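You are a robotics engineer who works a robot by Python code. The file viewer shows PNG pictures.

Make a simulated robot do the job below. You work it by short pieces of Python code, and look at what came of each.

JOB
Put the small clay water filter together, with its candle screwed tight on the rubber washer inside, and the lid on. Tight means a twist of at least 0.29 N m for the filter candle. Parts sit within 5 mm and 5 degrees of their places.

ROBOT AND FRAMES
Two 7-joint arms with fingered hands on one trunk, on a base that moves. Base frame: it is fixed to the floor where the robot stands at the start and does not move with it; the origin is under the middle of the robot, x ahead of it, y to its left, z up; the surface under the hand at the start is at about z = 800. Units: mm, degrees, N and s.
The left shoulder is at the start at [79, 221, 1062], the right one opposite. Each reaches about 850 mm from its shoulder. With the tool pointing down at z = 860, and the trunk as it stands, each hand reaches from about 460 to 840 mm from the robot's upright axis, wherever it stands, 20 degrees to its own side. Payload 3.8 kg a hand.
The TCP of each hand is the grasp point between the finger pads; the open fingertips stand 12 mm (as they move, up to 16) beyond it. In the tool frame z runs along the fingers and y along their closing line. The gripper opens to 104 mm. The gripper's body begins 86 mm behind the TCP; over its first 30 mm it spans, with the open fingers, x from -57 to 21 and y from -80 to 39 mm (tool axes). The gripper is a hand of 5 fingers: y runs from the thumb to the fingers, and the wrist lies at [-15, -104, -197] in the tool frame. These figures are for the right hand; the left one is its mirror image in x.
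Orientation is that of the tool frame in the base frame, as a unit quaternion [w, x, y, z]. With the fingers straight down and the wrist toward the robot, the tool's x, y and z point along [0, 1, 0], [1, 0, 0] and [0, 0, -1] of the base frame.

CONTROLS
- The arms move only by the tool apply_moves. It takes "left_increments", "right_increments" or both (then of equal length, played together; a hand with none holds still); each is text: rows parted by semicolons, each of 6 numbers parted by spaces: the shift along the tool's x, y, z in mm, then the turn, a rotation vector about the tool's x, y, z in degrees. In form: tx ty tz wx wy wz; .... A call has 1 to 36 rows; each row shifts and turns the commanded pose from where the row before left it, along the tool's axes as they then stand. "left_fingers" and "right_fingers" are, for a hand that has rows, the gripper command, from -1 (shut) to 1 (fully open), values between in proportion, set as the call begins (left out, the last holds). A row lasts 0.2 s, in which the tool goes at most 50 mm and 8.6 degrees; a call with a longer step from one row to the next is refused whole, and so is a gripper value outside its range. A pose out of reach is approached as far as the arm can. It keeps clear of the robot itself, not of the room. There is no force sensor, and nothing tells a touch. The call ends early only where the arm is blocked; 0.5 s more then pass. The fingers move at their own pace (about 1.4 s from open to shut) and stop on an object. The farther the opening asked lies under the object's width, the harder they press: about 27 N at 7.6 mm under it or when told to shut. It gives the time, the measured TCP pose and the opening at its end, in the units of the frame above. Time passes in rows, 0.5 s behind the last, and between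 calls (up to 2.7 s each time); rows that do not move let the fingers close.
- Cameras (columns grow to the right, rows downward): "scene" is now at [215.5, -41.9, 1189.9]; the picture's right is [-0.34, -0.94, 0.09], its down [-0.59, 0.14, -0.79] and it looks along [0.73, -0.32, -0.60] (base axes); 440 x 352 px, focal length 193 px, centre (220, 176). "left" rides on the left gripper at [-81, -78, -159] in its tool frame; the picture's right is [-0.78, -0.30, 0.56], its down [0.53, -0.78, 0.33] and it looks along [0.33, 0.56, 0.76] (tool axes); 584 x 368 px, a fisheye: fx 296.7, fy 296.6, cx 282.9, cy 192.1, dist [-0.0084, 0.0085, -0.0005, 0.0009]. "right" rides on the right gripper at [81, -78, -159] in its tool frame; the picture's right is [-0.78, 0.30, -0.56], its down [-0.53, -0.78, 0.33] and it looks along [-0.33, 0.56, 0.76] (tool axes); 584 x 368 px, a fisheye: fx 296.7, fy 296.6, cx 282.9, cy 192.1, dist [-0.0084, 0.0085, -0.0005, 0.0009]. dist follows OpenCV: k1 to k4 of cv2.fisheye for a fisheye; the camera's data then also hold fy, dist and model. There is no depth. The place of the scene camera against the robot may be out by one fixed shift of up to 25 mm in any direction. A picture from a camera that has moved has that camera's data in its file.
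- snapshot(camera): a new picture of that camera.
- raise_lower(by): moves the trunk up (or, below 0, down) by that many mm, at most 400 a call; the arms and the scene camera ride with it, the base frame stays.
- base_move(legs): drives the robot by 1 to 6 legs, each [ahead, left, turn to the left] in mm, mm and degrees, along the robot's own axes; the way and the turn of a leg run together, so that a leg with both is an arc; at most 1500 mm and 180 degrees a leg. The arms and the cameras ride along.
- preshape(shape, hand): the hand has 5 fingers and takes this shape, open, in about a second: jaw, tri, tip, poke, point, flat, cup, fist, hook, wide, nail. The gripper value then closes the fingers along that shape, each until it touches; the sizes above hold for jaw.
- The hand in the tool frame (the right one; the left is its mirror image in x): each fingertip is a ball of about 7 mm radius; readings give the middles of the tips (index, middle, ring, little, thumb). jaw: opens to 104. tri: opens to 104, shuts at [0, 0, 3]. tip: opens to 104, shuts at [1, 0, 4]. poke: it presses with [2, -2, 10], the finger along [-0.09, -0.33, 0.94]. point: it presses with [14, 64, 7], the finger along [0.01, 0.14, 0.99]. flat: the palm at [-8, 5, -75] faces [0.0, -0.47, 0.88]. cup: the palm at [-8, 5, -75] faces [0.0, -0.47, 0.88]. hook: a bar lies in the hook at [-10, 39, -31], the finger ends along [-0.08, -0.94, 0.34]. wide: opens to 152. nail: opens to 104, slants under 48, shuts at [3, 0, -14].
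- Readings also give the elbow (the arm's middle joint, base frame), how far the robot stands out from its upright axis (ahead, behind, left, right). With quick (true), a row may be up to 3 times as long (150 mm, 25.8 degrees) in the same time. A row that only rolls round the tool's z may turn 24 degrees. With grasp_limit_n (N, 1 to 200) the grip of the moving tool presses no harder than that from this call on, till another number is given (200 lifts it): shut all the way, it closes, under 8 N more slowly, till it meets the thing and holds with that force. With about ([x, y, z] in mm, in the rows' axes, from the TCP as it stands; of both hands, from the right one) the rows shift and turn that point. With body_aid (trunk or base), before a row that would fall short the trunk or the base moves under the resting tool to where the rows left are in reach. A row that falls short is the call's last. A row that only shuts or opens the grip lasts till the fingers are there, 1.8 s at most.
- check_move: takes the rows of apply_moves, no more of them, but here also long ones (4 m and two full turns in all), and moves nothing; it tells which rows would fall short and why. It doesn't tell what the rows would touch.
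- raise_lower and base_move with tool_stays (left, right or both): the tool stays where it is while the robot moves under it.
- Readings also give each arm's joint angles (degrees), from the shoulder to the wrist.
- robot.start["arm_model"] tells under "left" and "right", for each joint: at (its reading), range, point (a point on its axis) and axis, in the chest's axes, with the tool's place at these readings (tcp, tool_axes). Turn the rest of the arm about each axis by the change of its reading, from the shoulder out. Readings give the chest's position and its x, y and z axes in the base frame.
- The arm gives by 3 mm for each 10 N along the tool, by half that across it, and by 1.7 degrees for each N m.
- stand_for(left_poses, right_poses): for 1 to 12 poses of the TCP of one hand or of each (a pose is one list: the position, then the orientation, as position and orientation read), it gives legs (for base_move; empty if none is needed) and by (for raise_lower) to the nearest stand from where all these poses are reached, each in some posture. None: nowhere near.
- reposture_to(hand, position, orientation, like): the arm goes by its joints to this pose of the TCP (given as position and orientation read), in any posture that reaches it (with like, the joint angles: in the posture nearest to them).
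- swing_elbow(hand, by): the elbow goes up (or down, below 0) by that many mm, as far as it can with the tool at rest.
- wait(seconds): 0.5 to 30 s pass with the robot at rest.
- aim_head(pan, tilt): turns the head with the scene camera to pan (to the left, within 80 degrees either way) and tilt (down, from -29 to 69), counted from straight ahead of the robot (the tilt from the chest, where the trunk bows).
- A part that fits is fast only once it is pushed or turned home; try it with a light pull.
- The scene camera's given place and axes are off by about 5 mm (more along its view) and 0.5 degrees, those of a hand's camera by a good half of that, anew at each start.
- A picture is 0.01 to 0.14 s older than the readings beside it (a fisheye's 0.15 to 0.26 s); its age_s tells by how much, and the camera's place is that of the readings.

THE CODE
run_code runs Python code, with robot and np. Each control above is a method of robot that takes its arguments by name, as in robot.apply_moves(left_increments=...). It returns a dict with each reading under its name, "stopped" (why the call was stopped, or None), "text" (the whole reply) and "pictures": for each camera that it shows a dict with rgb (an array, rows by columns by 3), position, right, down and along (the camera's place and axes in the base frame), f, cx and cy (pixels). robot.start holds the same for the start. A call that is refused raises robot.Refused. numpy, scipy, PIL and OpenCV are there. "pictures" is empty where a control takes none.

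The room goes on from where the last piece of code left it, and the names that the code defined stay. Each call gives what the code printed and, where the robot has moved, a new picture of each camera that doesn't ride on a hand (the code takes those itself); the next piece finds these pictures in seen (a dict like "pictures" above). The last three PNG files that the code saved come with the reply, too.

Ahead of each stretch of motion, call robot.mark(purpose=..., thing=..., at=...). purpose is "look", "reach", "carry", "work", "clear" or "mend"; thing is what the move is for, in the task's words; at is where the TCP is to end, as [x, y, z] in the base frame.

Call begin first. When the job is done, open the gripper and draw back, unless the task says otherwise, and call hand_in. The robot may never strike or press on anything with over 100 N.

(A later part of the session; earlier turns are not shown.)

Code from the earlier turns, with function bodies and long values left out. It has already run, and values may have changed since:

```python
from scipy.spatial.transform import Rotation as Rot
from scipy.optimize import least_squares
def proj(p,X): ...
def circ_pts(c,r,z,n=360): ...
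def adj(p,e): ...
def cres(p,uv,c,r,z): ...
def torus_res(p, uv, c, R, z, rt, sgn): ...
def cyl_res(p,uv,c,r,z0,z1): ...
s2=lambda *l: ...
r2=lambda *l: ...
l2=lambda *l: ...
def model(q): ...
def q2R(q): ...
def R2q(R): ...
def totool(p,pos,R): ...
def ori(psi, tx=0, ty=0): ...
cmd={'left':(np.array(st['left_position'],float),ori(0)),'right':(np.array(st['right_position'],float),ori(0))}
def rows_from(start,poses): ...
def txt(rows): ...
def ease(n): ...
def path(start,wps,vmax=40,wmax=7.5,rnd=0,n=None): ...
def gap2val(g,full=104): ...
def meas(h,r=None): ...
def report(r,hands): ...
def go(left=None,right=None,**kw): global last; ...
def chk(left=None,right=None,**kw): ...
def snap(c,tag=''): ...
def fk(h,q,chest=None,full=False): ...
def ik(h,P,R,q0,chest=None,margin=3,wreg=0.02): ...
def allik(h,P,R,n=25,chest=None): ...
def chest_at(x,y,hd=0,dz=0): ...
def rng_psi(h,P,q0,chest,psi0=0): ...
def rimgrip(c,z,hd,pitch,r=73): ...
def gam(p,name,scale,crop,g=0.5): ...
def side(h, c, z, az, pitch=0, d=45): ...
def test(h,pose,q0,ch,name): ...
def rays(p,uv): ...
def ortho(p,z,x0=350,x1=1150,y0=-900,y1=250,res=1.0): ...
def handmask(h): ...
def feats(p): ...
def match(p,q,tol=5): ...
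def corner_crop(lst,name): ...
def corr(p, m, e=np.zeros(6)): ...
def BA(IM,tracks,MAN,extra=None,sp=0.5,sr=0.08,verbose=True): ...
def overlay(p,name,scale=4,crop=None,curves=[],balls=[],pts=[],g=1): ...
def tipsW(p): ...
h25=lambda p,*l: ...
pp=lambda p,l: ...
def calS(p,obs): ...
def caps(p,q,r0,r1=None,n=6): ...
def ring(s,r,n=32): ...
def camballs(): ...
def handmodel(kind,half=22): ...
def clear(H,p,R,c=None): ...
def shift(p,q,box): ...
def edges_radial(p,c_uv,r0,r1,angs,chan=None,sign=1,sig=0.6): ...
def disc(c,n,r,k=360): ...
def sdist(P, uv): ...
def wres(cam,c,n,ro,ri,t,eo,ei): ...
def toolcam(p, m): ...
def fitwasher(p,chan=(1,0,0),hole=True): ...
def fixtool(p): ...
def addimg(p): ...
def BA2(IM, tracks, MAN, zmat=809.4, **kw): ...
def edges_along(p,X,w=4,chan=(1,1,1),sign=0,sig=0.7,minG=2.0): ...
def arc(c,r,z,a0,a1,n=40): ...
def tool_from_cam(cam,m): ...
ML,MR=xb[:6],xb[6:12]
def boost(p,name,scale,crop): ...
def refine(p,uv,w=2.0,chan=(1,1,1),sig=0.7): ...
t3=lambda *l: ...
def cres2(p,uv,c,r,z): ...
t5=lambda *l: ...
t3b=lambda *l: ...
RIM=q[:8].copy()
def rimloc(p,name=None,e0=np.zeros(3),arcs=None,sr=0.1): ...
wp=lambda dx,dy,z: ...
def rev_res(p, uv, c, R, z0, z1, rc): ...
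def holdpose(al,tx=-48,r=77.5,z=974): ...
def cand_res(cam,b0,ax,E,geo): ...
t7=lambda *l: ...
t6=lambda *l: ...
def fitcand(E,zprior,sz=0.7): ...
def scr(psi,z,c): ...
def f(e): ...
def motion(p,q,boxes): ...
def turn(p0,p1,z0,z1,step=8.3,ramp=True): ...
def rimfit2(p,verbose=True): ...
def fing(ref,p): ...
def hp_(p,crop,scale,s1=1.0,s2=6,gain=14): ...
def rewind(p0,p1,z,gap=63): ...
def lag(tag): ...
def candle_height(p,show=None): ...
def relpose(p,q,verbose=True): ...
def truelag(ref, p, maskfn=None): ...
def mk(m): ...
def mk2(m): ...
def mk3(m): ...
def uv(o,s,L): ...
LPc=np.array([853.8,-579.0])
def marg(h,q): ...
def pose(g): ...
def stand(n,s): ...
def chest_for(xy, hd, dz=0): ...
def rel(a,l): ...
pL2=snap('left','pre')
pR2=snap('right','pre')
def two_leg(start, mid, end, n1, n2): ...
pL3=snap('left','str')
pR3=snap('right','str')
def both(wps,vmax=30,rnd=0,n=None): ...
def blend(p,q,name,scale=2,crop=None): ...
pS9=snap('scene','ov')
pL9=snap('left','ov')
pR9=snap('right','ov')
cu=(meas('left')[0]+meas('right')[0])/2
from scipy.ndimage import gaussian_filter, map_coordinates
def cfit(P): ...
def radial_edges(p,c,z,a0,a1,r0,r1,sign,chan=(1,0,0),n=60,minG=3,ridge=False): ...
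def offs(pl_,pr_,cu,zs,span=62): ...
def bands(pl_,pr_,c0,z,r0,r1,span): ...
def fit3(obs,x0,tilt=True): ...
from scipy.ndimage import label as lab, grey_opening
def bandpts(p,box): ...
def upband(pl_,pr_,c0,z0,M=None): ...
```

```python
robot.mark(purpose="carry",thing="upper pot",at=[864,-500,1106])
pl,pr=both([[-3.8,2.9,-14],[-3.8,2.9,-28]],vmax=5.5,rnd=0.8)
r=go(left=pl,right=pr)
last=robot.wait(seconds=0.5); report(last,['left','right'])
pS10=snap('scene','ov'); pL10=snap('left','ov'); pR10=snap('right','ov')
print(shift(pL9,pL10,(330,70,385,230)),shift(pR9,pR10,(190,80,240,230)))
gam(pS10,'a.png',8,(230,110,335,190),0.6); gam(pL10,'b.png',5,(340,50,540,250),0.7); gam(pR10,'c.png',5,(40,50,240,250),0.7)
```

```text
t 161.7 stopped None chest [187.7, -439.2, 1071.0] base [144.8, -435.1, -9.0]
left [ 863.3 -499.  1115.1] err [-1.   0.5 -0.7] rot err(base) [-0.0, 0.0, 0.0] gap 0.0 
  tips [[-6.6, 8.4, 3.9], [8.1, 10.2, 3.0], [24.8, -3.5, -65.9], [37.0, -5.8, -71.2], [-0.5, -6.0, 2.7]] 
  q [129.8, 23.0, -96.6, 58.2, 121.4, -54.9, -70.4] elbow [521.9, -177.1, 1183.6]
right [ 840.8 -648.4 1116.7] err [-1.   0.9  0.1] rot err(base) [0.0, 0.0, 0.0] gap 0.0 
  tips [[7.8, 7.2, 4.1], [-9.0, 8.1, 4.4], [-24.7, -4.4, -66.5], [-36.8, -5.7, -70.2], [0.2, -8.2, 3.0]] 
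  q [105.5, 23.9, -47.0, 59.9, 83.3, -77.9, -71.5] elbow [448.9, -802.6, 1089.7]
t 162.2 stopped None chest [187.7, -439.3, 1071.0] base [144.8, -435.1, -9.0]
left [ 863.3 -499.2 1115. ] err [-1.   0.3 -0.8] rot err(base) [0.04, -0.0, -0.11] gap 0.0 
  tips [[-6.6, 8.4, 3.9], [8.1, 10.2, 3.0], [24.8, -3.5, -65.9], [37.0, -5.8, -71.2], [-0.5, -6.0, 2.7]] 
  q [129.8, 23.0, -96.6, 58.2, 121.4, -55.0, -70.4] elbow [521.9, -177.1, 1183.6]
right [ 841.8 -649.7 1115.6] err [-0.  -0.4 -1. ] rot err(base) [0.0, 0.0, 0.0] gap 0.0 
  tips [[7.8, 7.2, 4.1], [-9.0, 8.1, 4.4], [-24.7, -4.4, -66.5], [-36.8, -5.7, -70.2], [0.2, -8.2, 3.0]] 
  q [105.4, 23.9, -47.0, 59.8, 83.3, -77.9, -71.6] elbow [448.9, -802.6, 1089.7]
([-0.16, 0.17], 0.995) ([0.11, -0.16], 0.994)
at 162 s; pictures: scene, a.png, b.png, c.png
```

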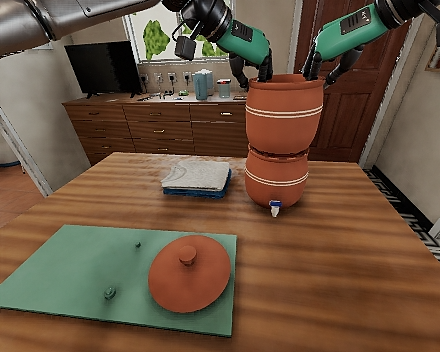

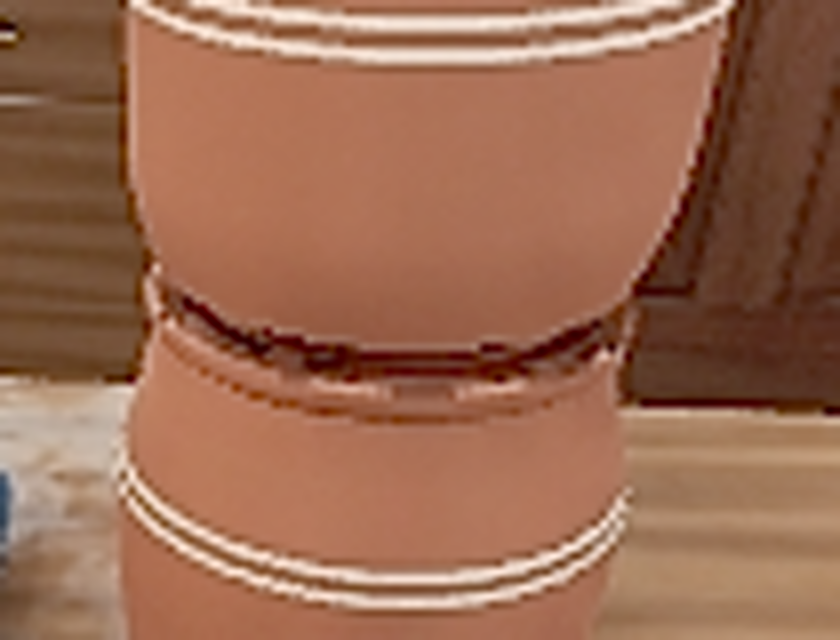

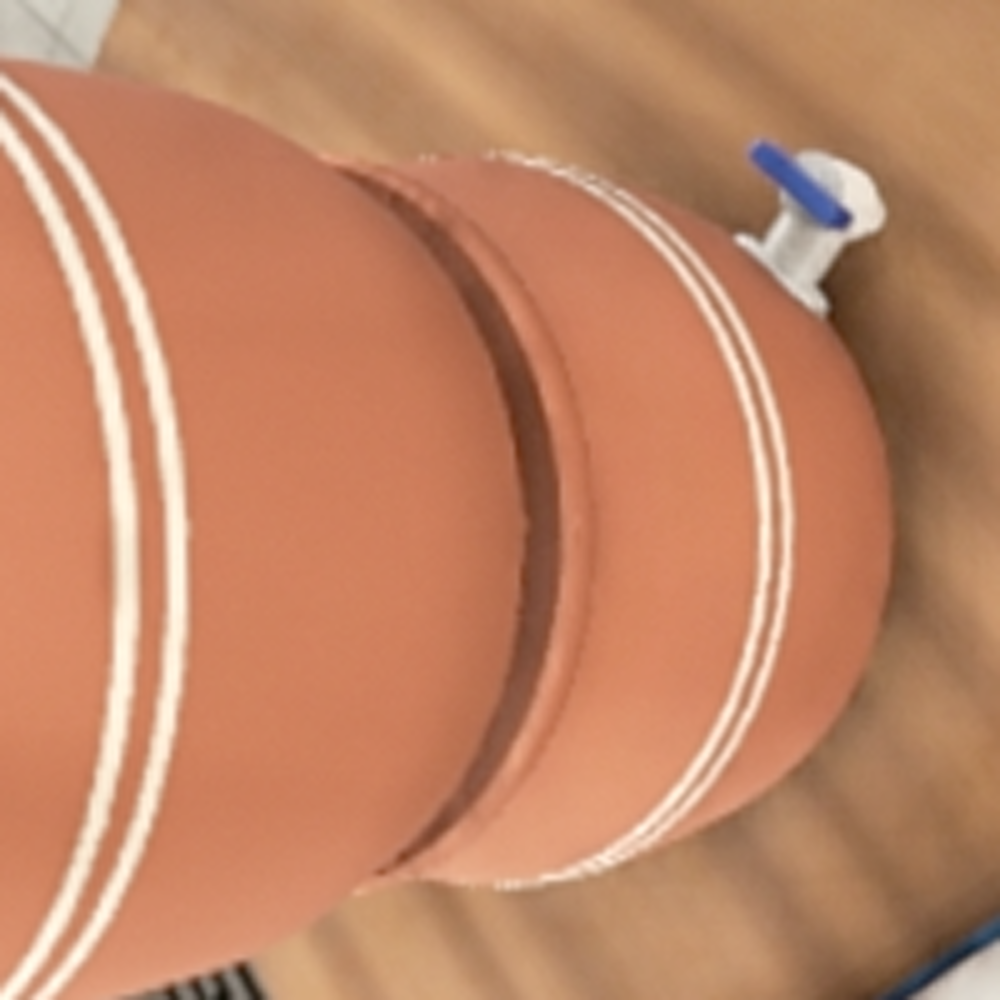

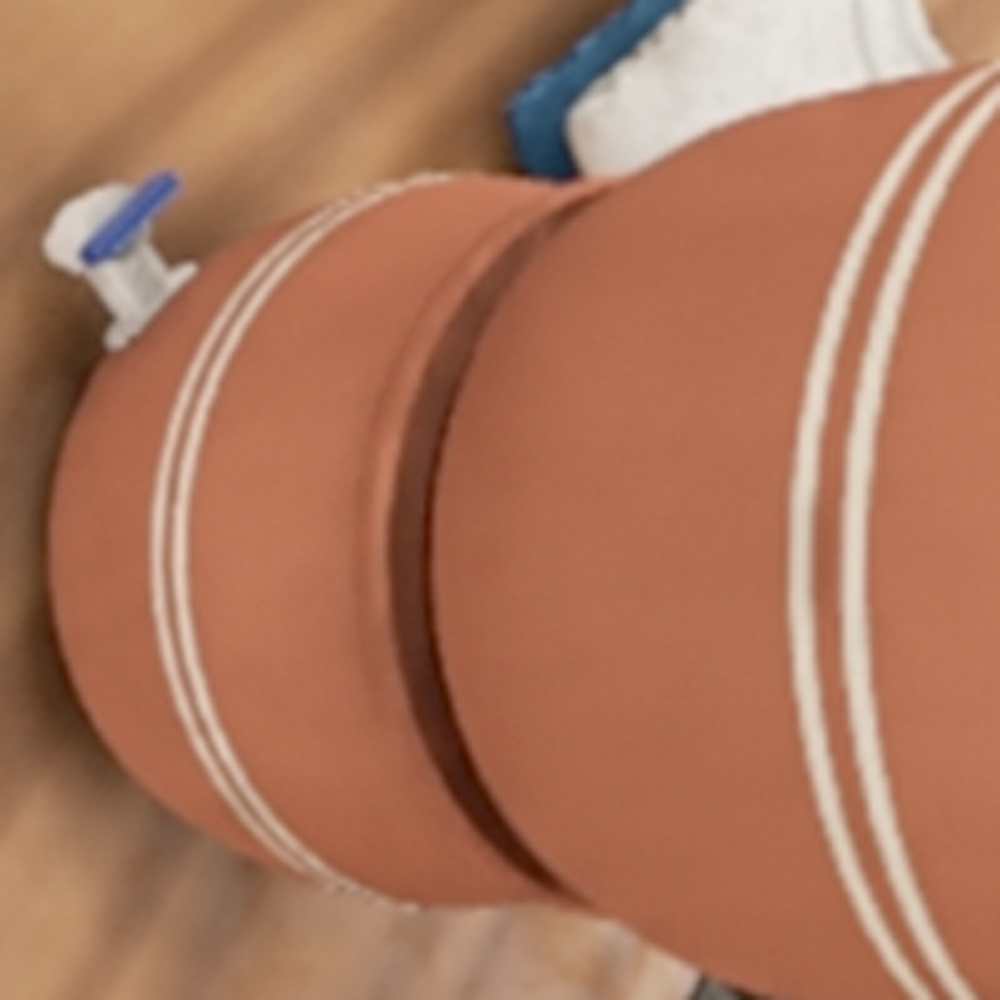

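```python
pl,pr=both([[0.3,0,-12]],vmax=3.2)
r=go(left=pl,right=pr)
last=robot.wait(seconds=0.5); report(last,['left','right'])
pS11=snap('scene','ov'); pL11=snap('left','ov'); pR11=snap('right','ov')
print(shift(pL10,pL11,(330,70,385,230)),shift(pR10,pR11,(190,80,240,230)))
print('scene: upper band',shift(pS10,pS11,(255,105,315,122)),'lower',shift(pS10,pS11,(250,172,305,218)))
gam(pS11,'a.png',8,(230,110,335,190),0.6); gam(pL11,'b.png',5,(340,50,540,250),0.7); gam(pR11,'c.png',5,(40,50,240,250),0.7)
```

```text
t 163.4 stopped None chest [187.8, -439.3, 1071.0] base [144.8, -435.2, -9.0]
left [ 864.5 -499.4 1102.8] err [-0.1  0.1 -1. ] rot err(base) [-0.0, 0.0, 0.0] gap 0.0 
  tips [[-6.6, 8.4, 3.9], [8.1, 10.2, 3.0], [24.8, -3.5, -65.9], [37.0, -5.8, -71.2], [-0.5, -6.0, 2.7]] 
  q [128.9, 23.9, -96.8, 60.0, 120.5, -53.6, -69.9] elbow [520.1, -174.0, 1177.5]
right [ 841.3 -648.7 1106. ] err [-0.8  0.6  1.4] rot err(base) [0.0, 0.0, 0.0] gap 0.0 
  tips [[7.8, 7.2, 4.1], [-9.0, 8.1, 4.4], [-24.7, -4.4, -66.5], [-36.8, -5.7, -70.2], [0.2, -8.2, 3.0]] 
  q [103.7, 24.7, -46.9, 61.8, 83.0, -77.0, -71.3] elbow [449.7, -805.5, 1081.0]
t 163.9 stopped None chest [187.7, -439.3, 1071.0] base [144.8, -435.1, -9.0]
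left [ 864.1 -499.6 1102.9] err [-0.5 -0.1 -0.9] rot err(base) [0.04, -0.0, -0.11] gap 0.0 
  tips [[-6.6, 8.4, 3.9], [8.1, 10.2, 3.0], [24.8, -3.5, -65.9], [37.0, -5.8, -71.2], [-0.5, -6.0, 2.7]] 
  q [128.9, 23.9, -96.8, 60.1, 120.6, -53.6, -69.9] elbow [520.1, -174.0, 1177.5]
right [ 841.2 -648.9 1105.9] err [-0.9  0.4  1.3] rot err(base) [0.11, -0.01, 0.04] gap 0.0 
  tips [[7.8, 7.2, 4.1], [-8.0, 8.1, 5.7], [-24.7, -4.4, -66.5], [-36.8, -5.7, -70.2], [0.2, -8.2, 3.0]] 
  q [103.7, 24.7, -46.9, 61.8, 83.0, -77.0, -71.3] elbow [449.7, -805.5, 1081.0]
([-0.06, -0.01], 0.997) ([0.05, 0.12], 0.997)
scene: upper band ([-0.33, 8.33], -1) lower ([0.02, 0.02], 0.998)
at 164 s; pictures: scene, a.png, b.png, c.png
```

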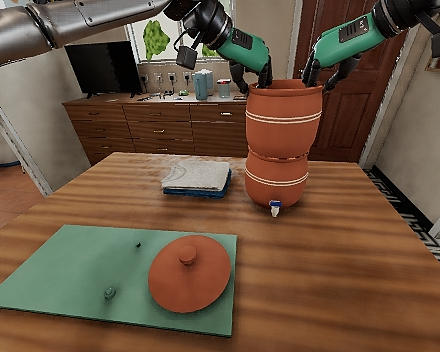

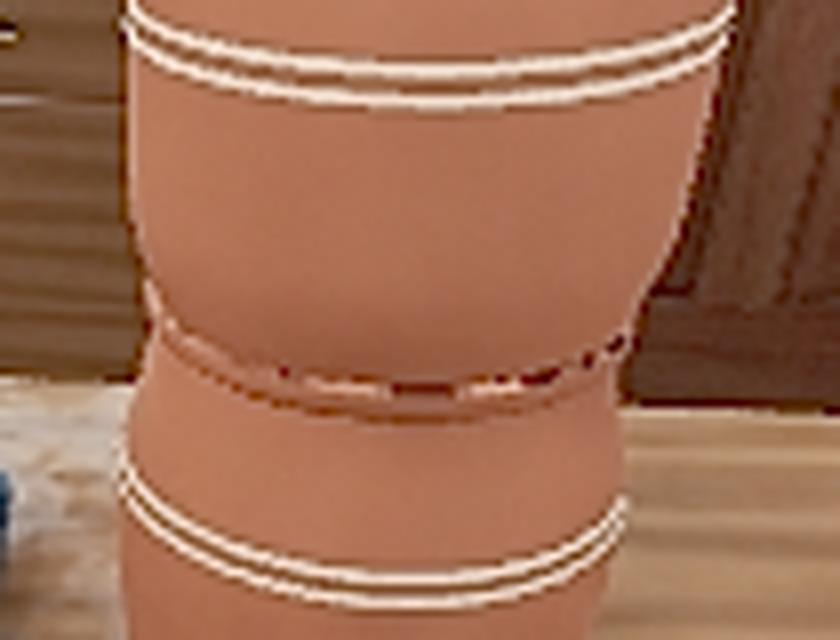

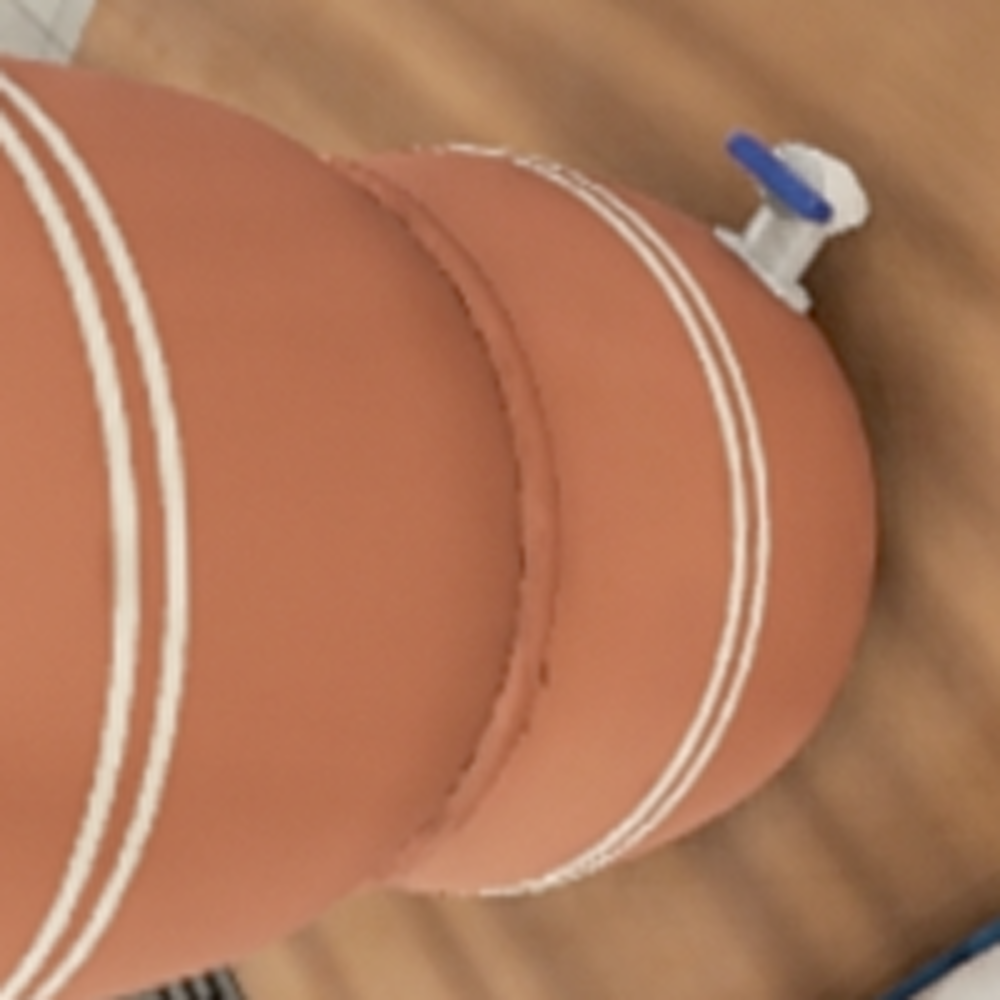

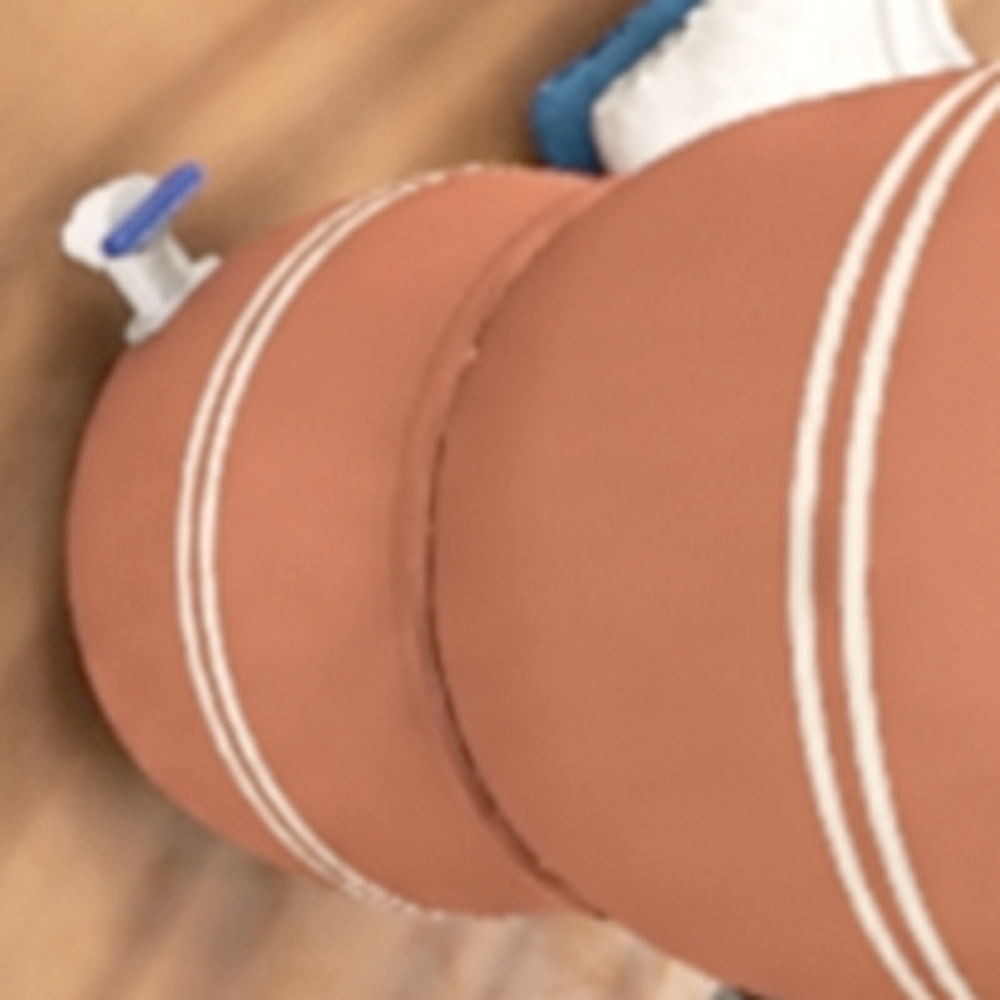

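```python
pl=path(cmd['left'],[(cmd['left'][0]+[0,0,-3.5],cmd['left'][1])],n=3); pr=path(cmd['right'],[(cmd['right'][0]+[0,0,-4.5],cmd['right'][1])],n=3)
r=go(left=pl,right=pr)
last=robot.wait(seconds=0.5); report(last,['left','right'])
pS12=snap('scene','ov'); pL12=snap('left','ov'); pR12=snap('right','ov')
print(shift(pL11,pL12,(330,70,385,230)),shift(pR11,pR12,(190,80,240,230)))
print('scene: upper band',shift(pS11,pS12,(250,108,320,130)),'lower',shift(pS11,pS12,(250,172,305,218)))
gam(pS12,'a.png',8,(230,110,335,190),0.6); gam(pL12,'b.png',5,(340,50,540,250),0.7); gam(pR12,'c.png',5,(40,50,240,250),0.7)
```

```text
t 165.0 stopped None chest [187.6, -439.4, 1071.6] base [144.8, -435.2, -9.0]
left [ 862.7 -501.  1100.8] err [-1.9 -1.5  0.5] rot err(base) [-0.12, -0.1, -0.04] gap 0.0 
  tips [[-6.6, 8.4, 3.9], [8.1, 10.2, 3.0], [24.8, -3.5, -65.9], [37.0, -5.8, -71.2], [-0.5, -6.0, 2.7]] 
  q [128.7, 24.1, -96.7, 60.6, 120.3, -53.1, -69.7] elbow [522.4, -170.9, 1178.0]
right [ 841.5 -649.4 1102.1] err [-0.6 -0.1  2. ] rot err(base) [0.13, -0.26, -0.07] gap 0.0 
  tips [[10.4, 6.2, 4.1], [-8.4, 7.0, 5.0], [-24.7, -4.4, -66.5], [-36.8, -5.7, -70.2], [0.2, -8.2, 3.0]] 
  q [103.1, 25.0, -46.8, 62.4, 82.8, -76.6, -71.2] elbow [448.7, -806.6, 1078.8]
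t 165.5 stopped None chest [187.5, -439.4, 1071.5] base [144.8, -435.2, -9.0]
left [ 862.7 -501.  1100.7] err [-1.9 -1.5  0.4] rot err(base) [-0.22, -0.09, -0.08] gap 0.0 
  tips [[-6.6, 8.4, 3.9], [8.1, 10.2, 3.0], [24.8, -3.5, -65.9], [37.0, -5.8, -71.2], [-0.5, -6.0, 2.7]] 
  q [128.7, 24.1, -96.7, 60.6, 120.3, -53.1, -69.7] elbow [522.4, -170.9, 1178.0]
right [ 841.4 -649.6 1102. ] err [-0.7 -0.3  1.9] rot err(base) [-0.02, -0.21, 0.01] gap 0.0 
  tips [[9.5, 6.8, 3.9], [-8.4, 7.4, 5.0], [-24.7, -4.4, -66.5], [-36.8, -5.7, -70.2], [0.2, -8.2, 3.0]] 
  q [103.1, 25.0, -46.8, 62.4, 82.9, -76.6, -71.2] elbow [448.7, -806.6, 1078.8]
([-0.48, -0.05], 0.979) ([0.96, 1.09], 0.99)
scene: upper band ([0.23, 3.04], -1) lower ([-0.12, 0.09], 0.982)
at 165 s; pictures: scene, a.png, b.png, c.png
```

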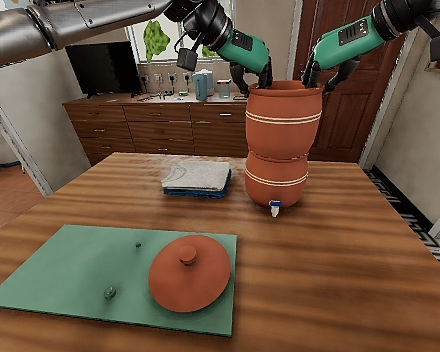

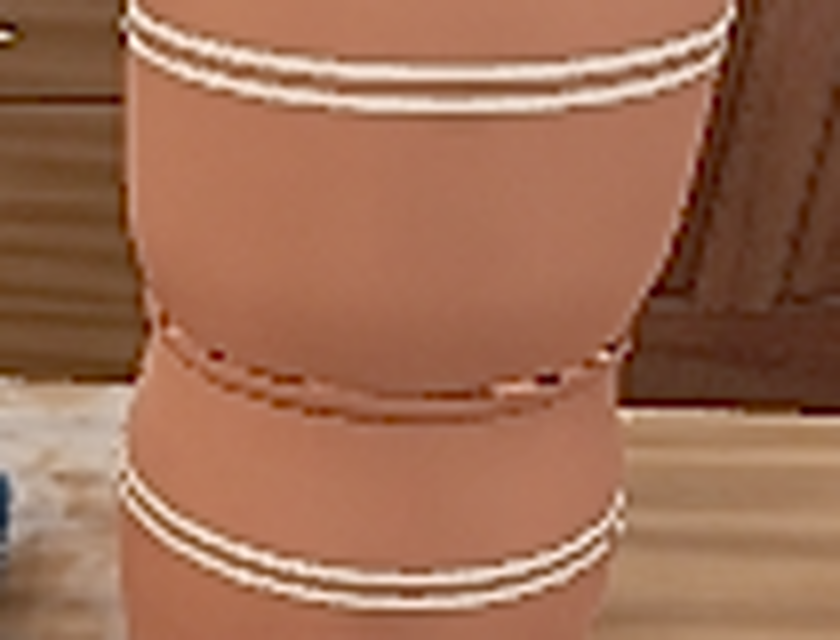

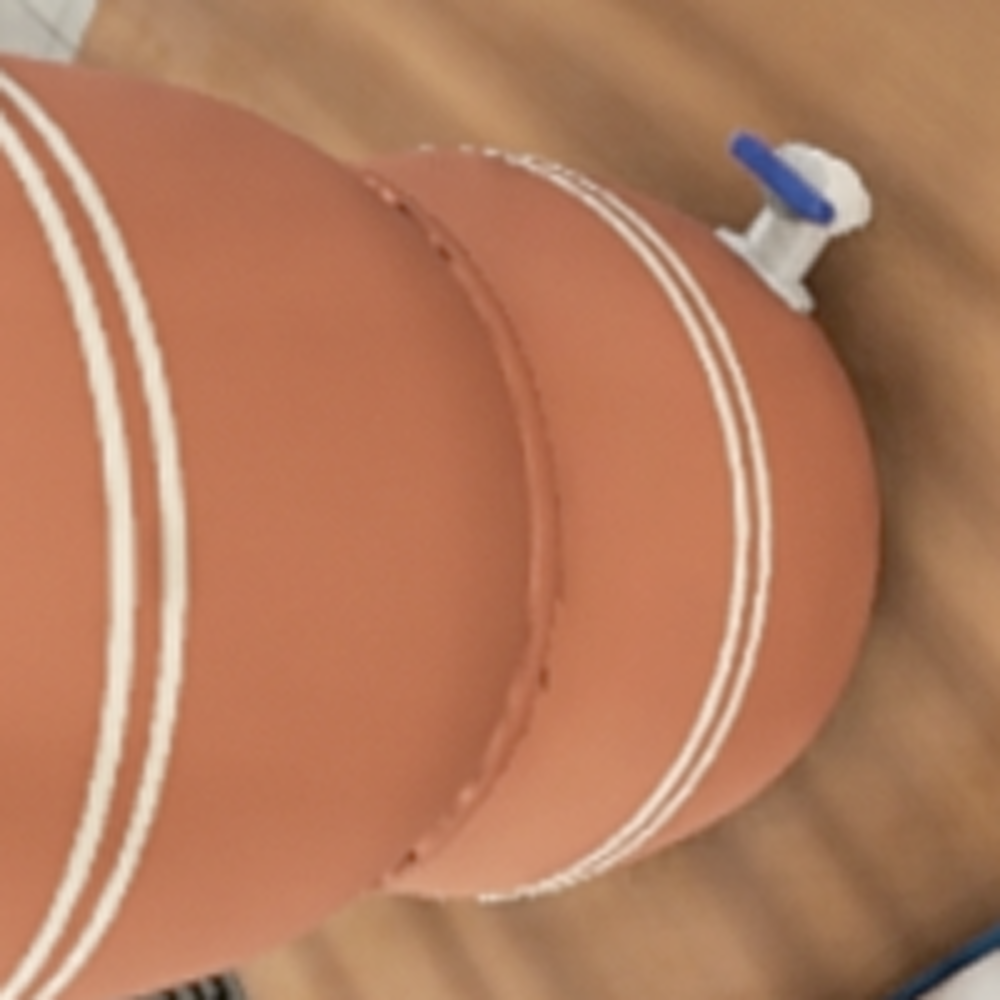

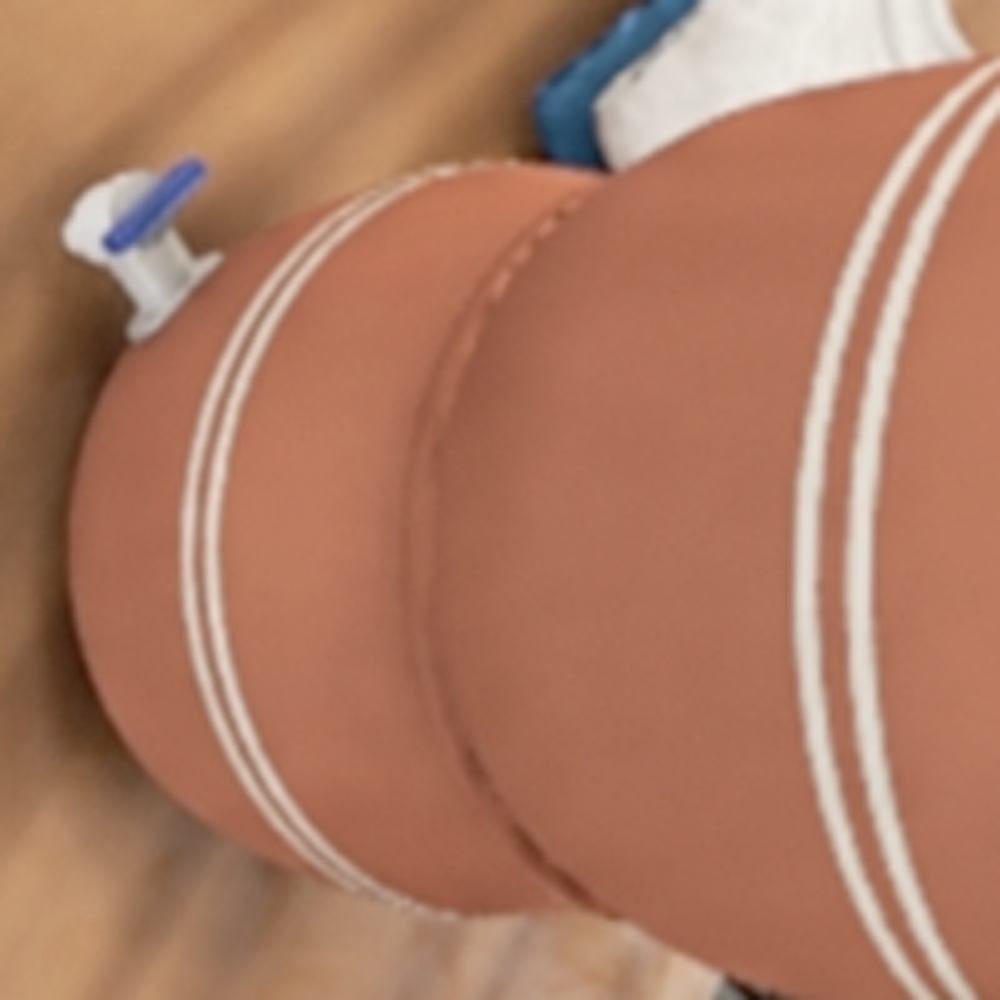

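```python
KN=np.array([597.5,-365.5])
gam(pR2,'a.png',12,(80,235,150,305),0.9); gam(pL2,'b.png',14,(365,85,425,140),0.9); gam(pS12,'c.png',10,(140,225,240,320),0.8)
def pose(g): return [float(x) for x in list(np.round(g[0],1))+list(np.round(R2q(g[1]),4))]
for psi in (-9,10,30):
    P=[pose((np.r_[LPc,z],ori(psi))) for z in (1158,1190)]
    print(psi,robot.stand_for(right_poses=P)['text'])
    print(chk(right=[(cmd['right'][0]+[0,0,90],cmd['right'][1]),(np.r_[LPc,1192],ori(psi))])['text'][:0])
```

```text
-9 legs: [[75.0, 0.0, 0.0], [0.0, 0.0, 30.0]]
by: 0.0
right hand would fall short: row 2 (row 2: the arm is stretched; short by 15.0 mm and 20.0 degrees; no clear posture reaches the last pose from here; it does with the base 100.0 mm ahead and 0.0 to the left; it does with the tool turned by [18.0, -24.0, 0.0] degrees about the base axes; with body_aid the robot looks for a place from which the rows are in reach)
right fingertips at the last pose, as now bent (base frame): [[861.0, -568.0, 1188.0], [859.0, -586.0, 1187.0], [844.0, -601.0, 1258.0], [840.0, -612.0, 1263.0], [845.0, -575.0, 1189.0]]

10 legs: [[75.0, 0.0, 0.0], [0.0, 0.0, 30.0]]
by: 0.0
right hand would fall short: row 2 (row 2: the arm is stretched; short by 21.0 mm and 23.0 degrees; no clear posture reaches the last pose from here; it does with the base 100.0 mm ahead and 0.0 to the left; it does with the tool turned by [25.0, -17.0, 0.0] degrees about the base axes; with body_aid the robot looks for a place from which the rows are in reach)
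right fingertips at the last pose, as now bent (base frame): [[858.0, -566.0, 1188.0], [862.0, -583.0, 1187.0], [853.0, -602.0, 1258.0], [853.0, -614.0, 1263.0], [845.0, -578.0, 1189.0]]

30 legs: [[75.0, 0.0, 0.0], [0.0, 0.0, 30.0]]
by: 0.0
right hand would fall short: row 2 (row 2: the arm is stretched; short by 36.0 mm and 32.0 degrees; no clear posture reaches the last pose from here; it does with the base 100.0 mm ahead and 0.0 to the left; it does with the tool turned by [15.0, -26.0, 0.0] degrees about the base axes; with body_aid the robot looks for a place from which the rows are in reach)
right fingertips at the last pose, as now bent (base frame): [[854.0, -565.0, 1188.0], [863.0, -580.0, 1187.0], [861.0, -600.0, 1258.0], [865.0, -612.0, 1264.0], [846.0, -581.0, 1189.0]]
at 165 s; pictures: scene, a.png, b.png, c.png
```

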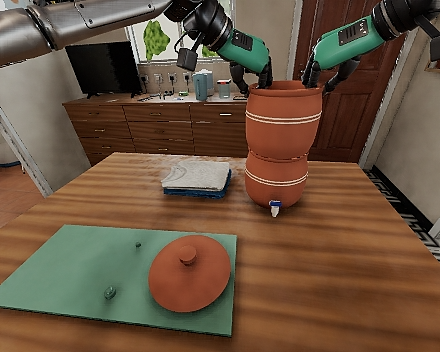

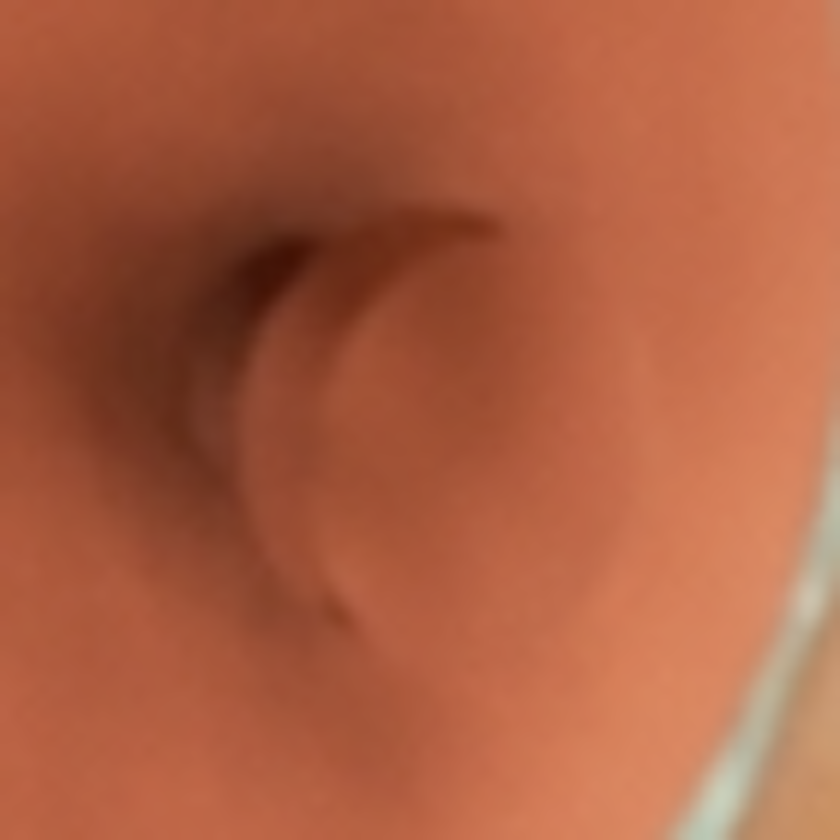

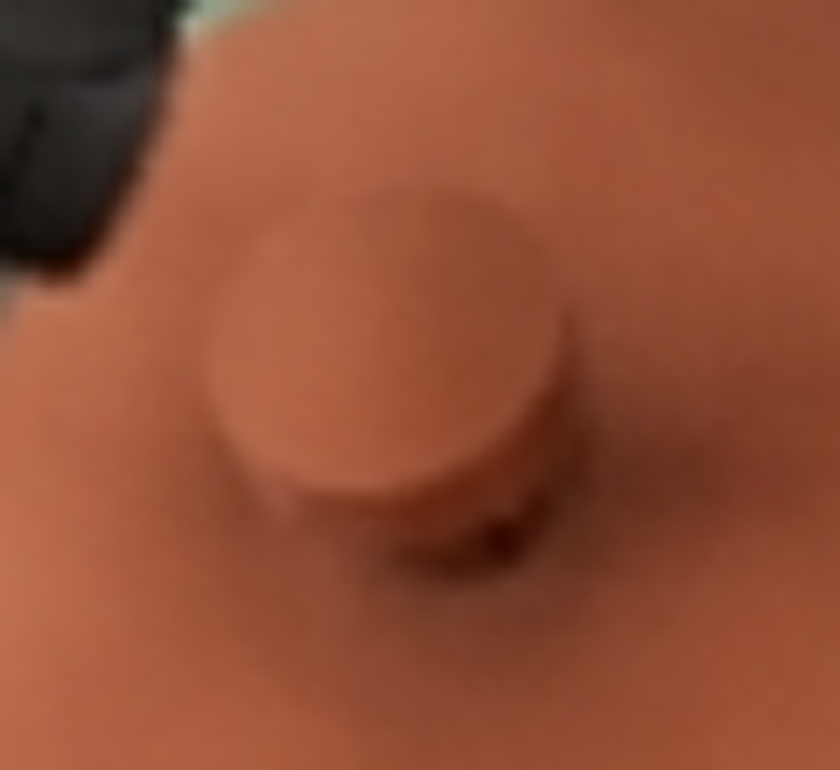

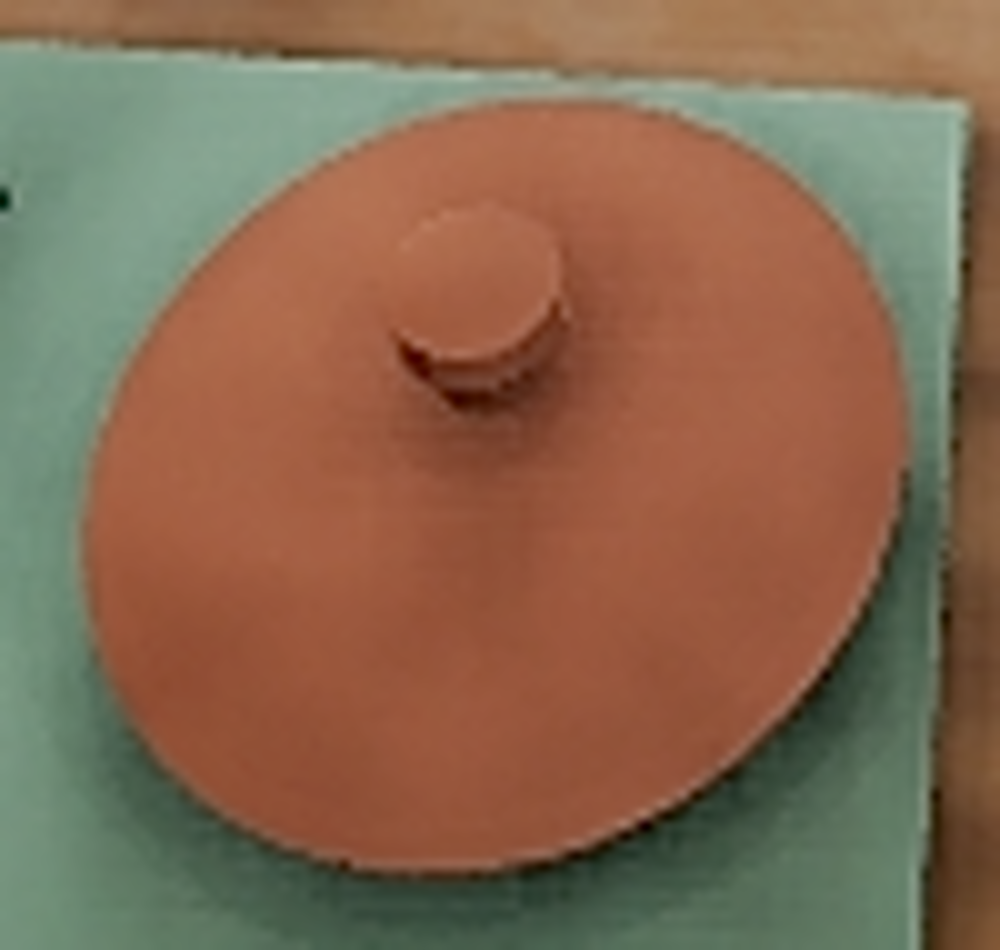

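```python
robot.mark(purpose="clear",thing="upper pot",at=[863,-501,1160])
a=(cmd['left'][0]+[0,0,0.5],cmd['left'][1]); b=(cmd['right'][0]+[0,0,0.5],cmd['right'][1])
r=go(left=[a]*3,right=[b]*3,left_fingers=gap2val(36),right_fingers=gap2val(36))
```

```text
t 168.1 stopped None chest [188.0, -439.1, 1071.5] base [144.8, -435.2, -9.0]
left [ 862.  -499.5 1101.2] err [-2.6  0.   0.4] rot err(base) [-0.25, 0.02, 0.03] gap 38.0 
  tips [[-9.7, 25.3, 4.3], [8.8, 26.0, 4.2], [26.2, -7.3, -55.5], [35.6, -8.2, -62.1], [-0.2, -27.8, 3.2]] 
  q [128.5, 24.3, -96.7, 60.8, 120.2, -53.1, -69.6] elbow [522.9, -171.5, 1174.7]
right [ 840.3 -646.8 1101.2] err [-1.8  2.5  0.6] rot err(base) [-0.01, -0.11, 0.0] gap 36.8 
  tips [[8.4, 25.5, 3.8], [-8.9, 26.0, 3.9], [-25.1, -7.1, -55.2], [-36.5, -8.5, -62.0], [-0.1, -25.9, 2.9]] 
  q [103.0, 24.7, -46.9, 62.2, 82.8, -76.5, -71.2] elbow [448.4, -803.9, 1079.3]
at 168 s; pictures: scene
```

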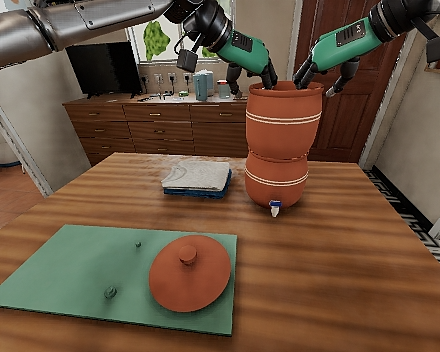

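```python
pS13=snap('scene','rel'); pL13=snap('left','rel'); pR13=snap('right','rel')
print(shift(pL12,pL13,(330,70,385,230)),shift(pR12,pR13,(190,80,240,230)))
print('lower',shift(pS9,pS13,(250,172,305,218)))
a13,b13=upband(pL13,pR13,LPc,918+147)
gam(pS13,'a.png',7,(225,60,345,220),0.6); gam(pL13,'b.png',4,(210,30,560,310),0.7); gam(pR13,'c.png',4,(20,30,370,310),0.7)
```

```text
([-2.75, 1.68], 0.987) ([0.19, 3.94], 0.994)
lower ([-0.09, 0.13], 0.975)
180 180 (array([ 842.4, -577.1, 1067.2,   85.5,   -2.4,    7.1]), 1.9)
180 180 (array([ 844.6, -577.2, 1059.3,   86.1,   -2.5,    6.5]), 1.9)
at 168 s; pictures: a.png, b.png, c.png
```

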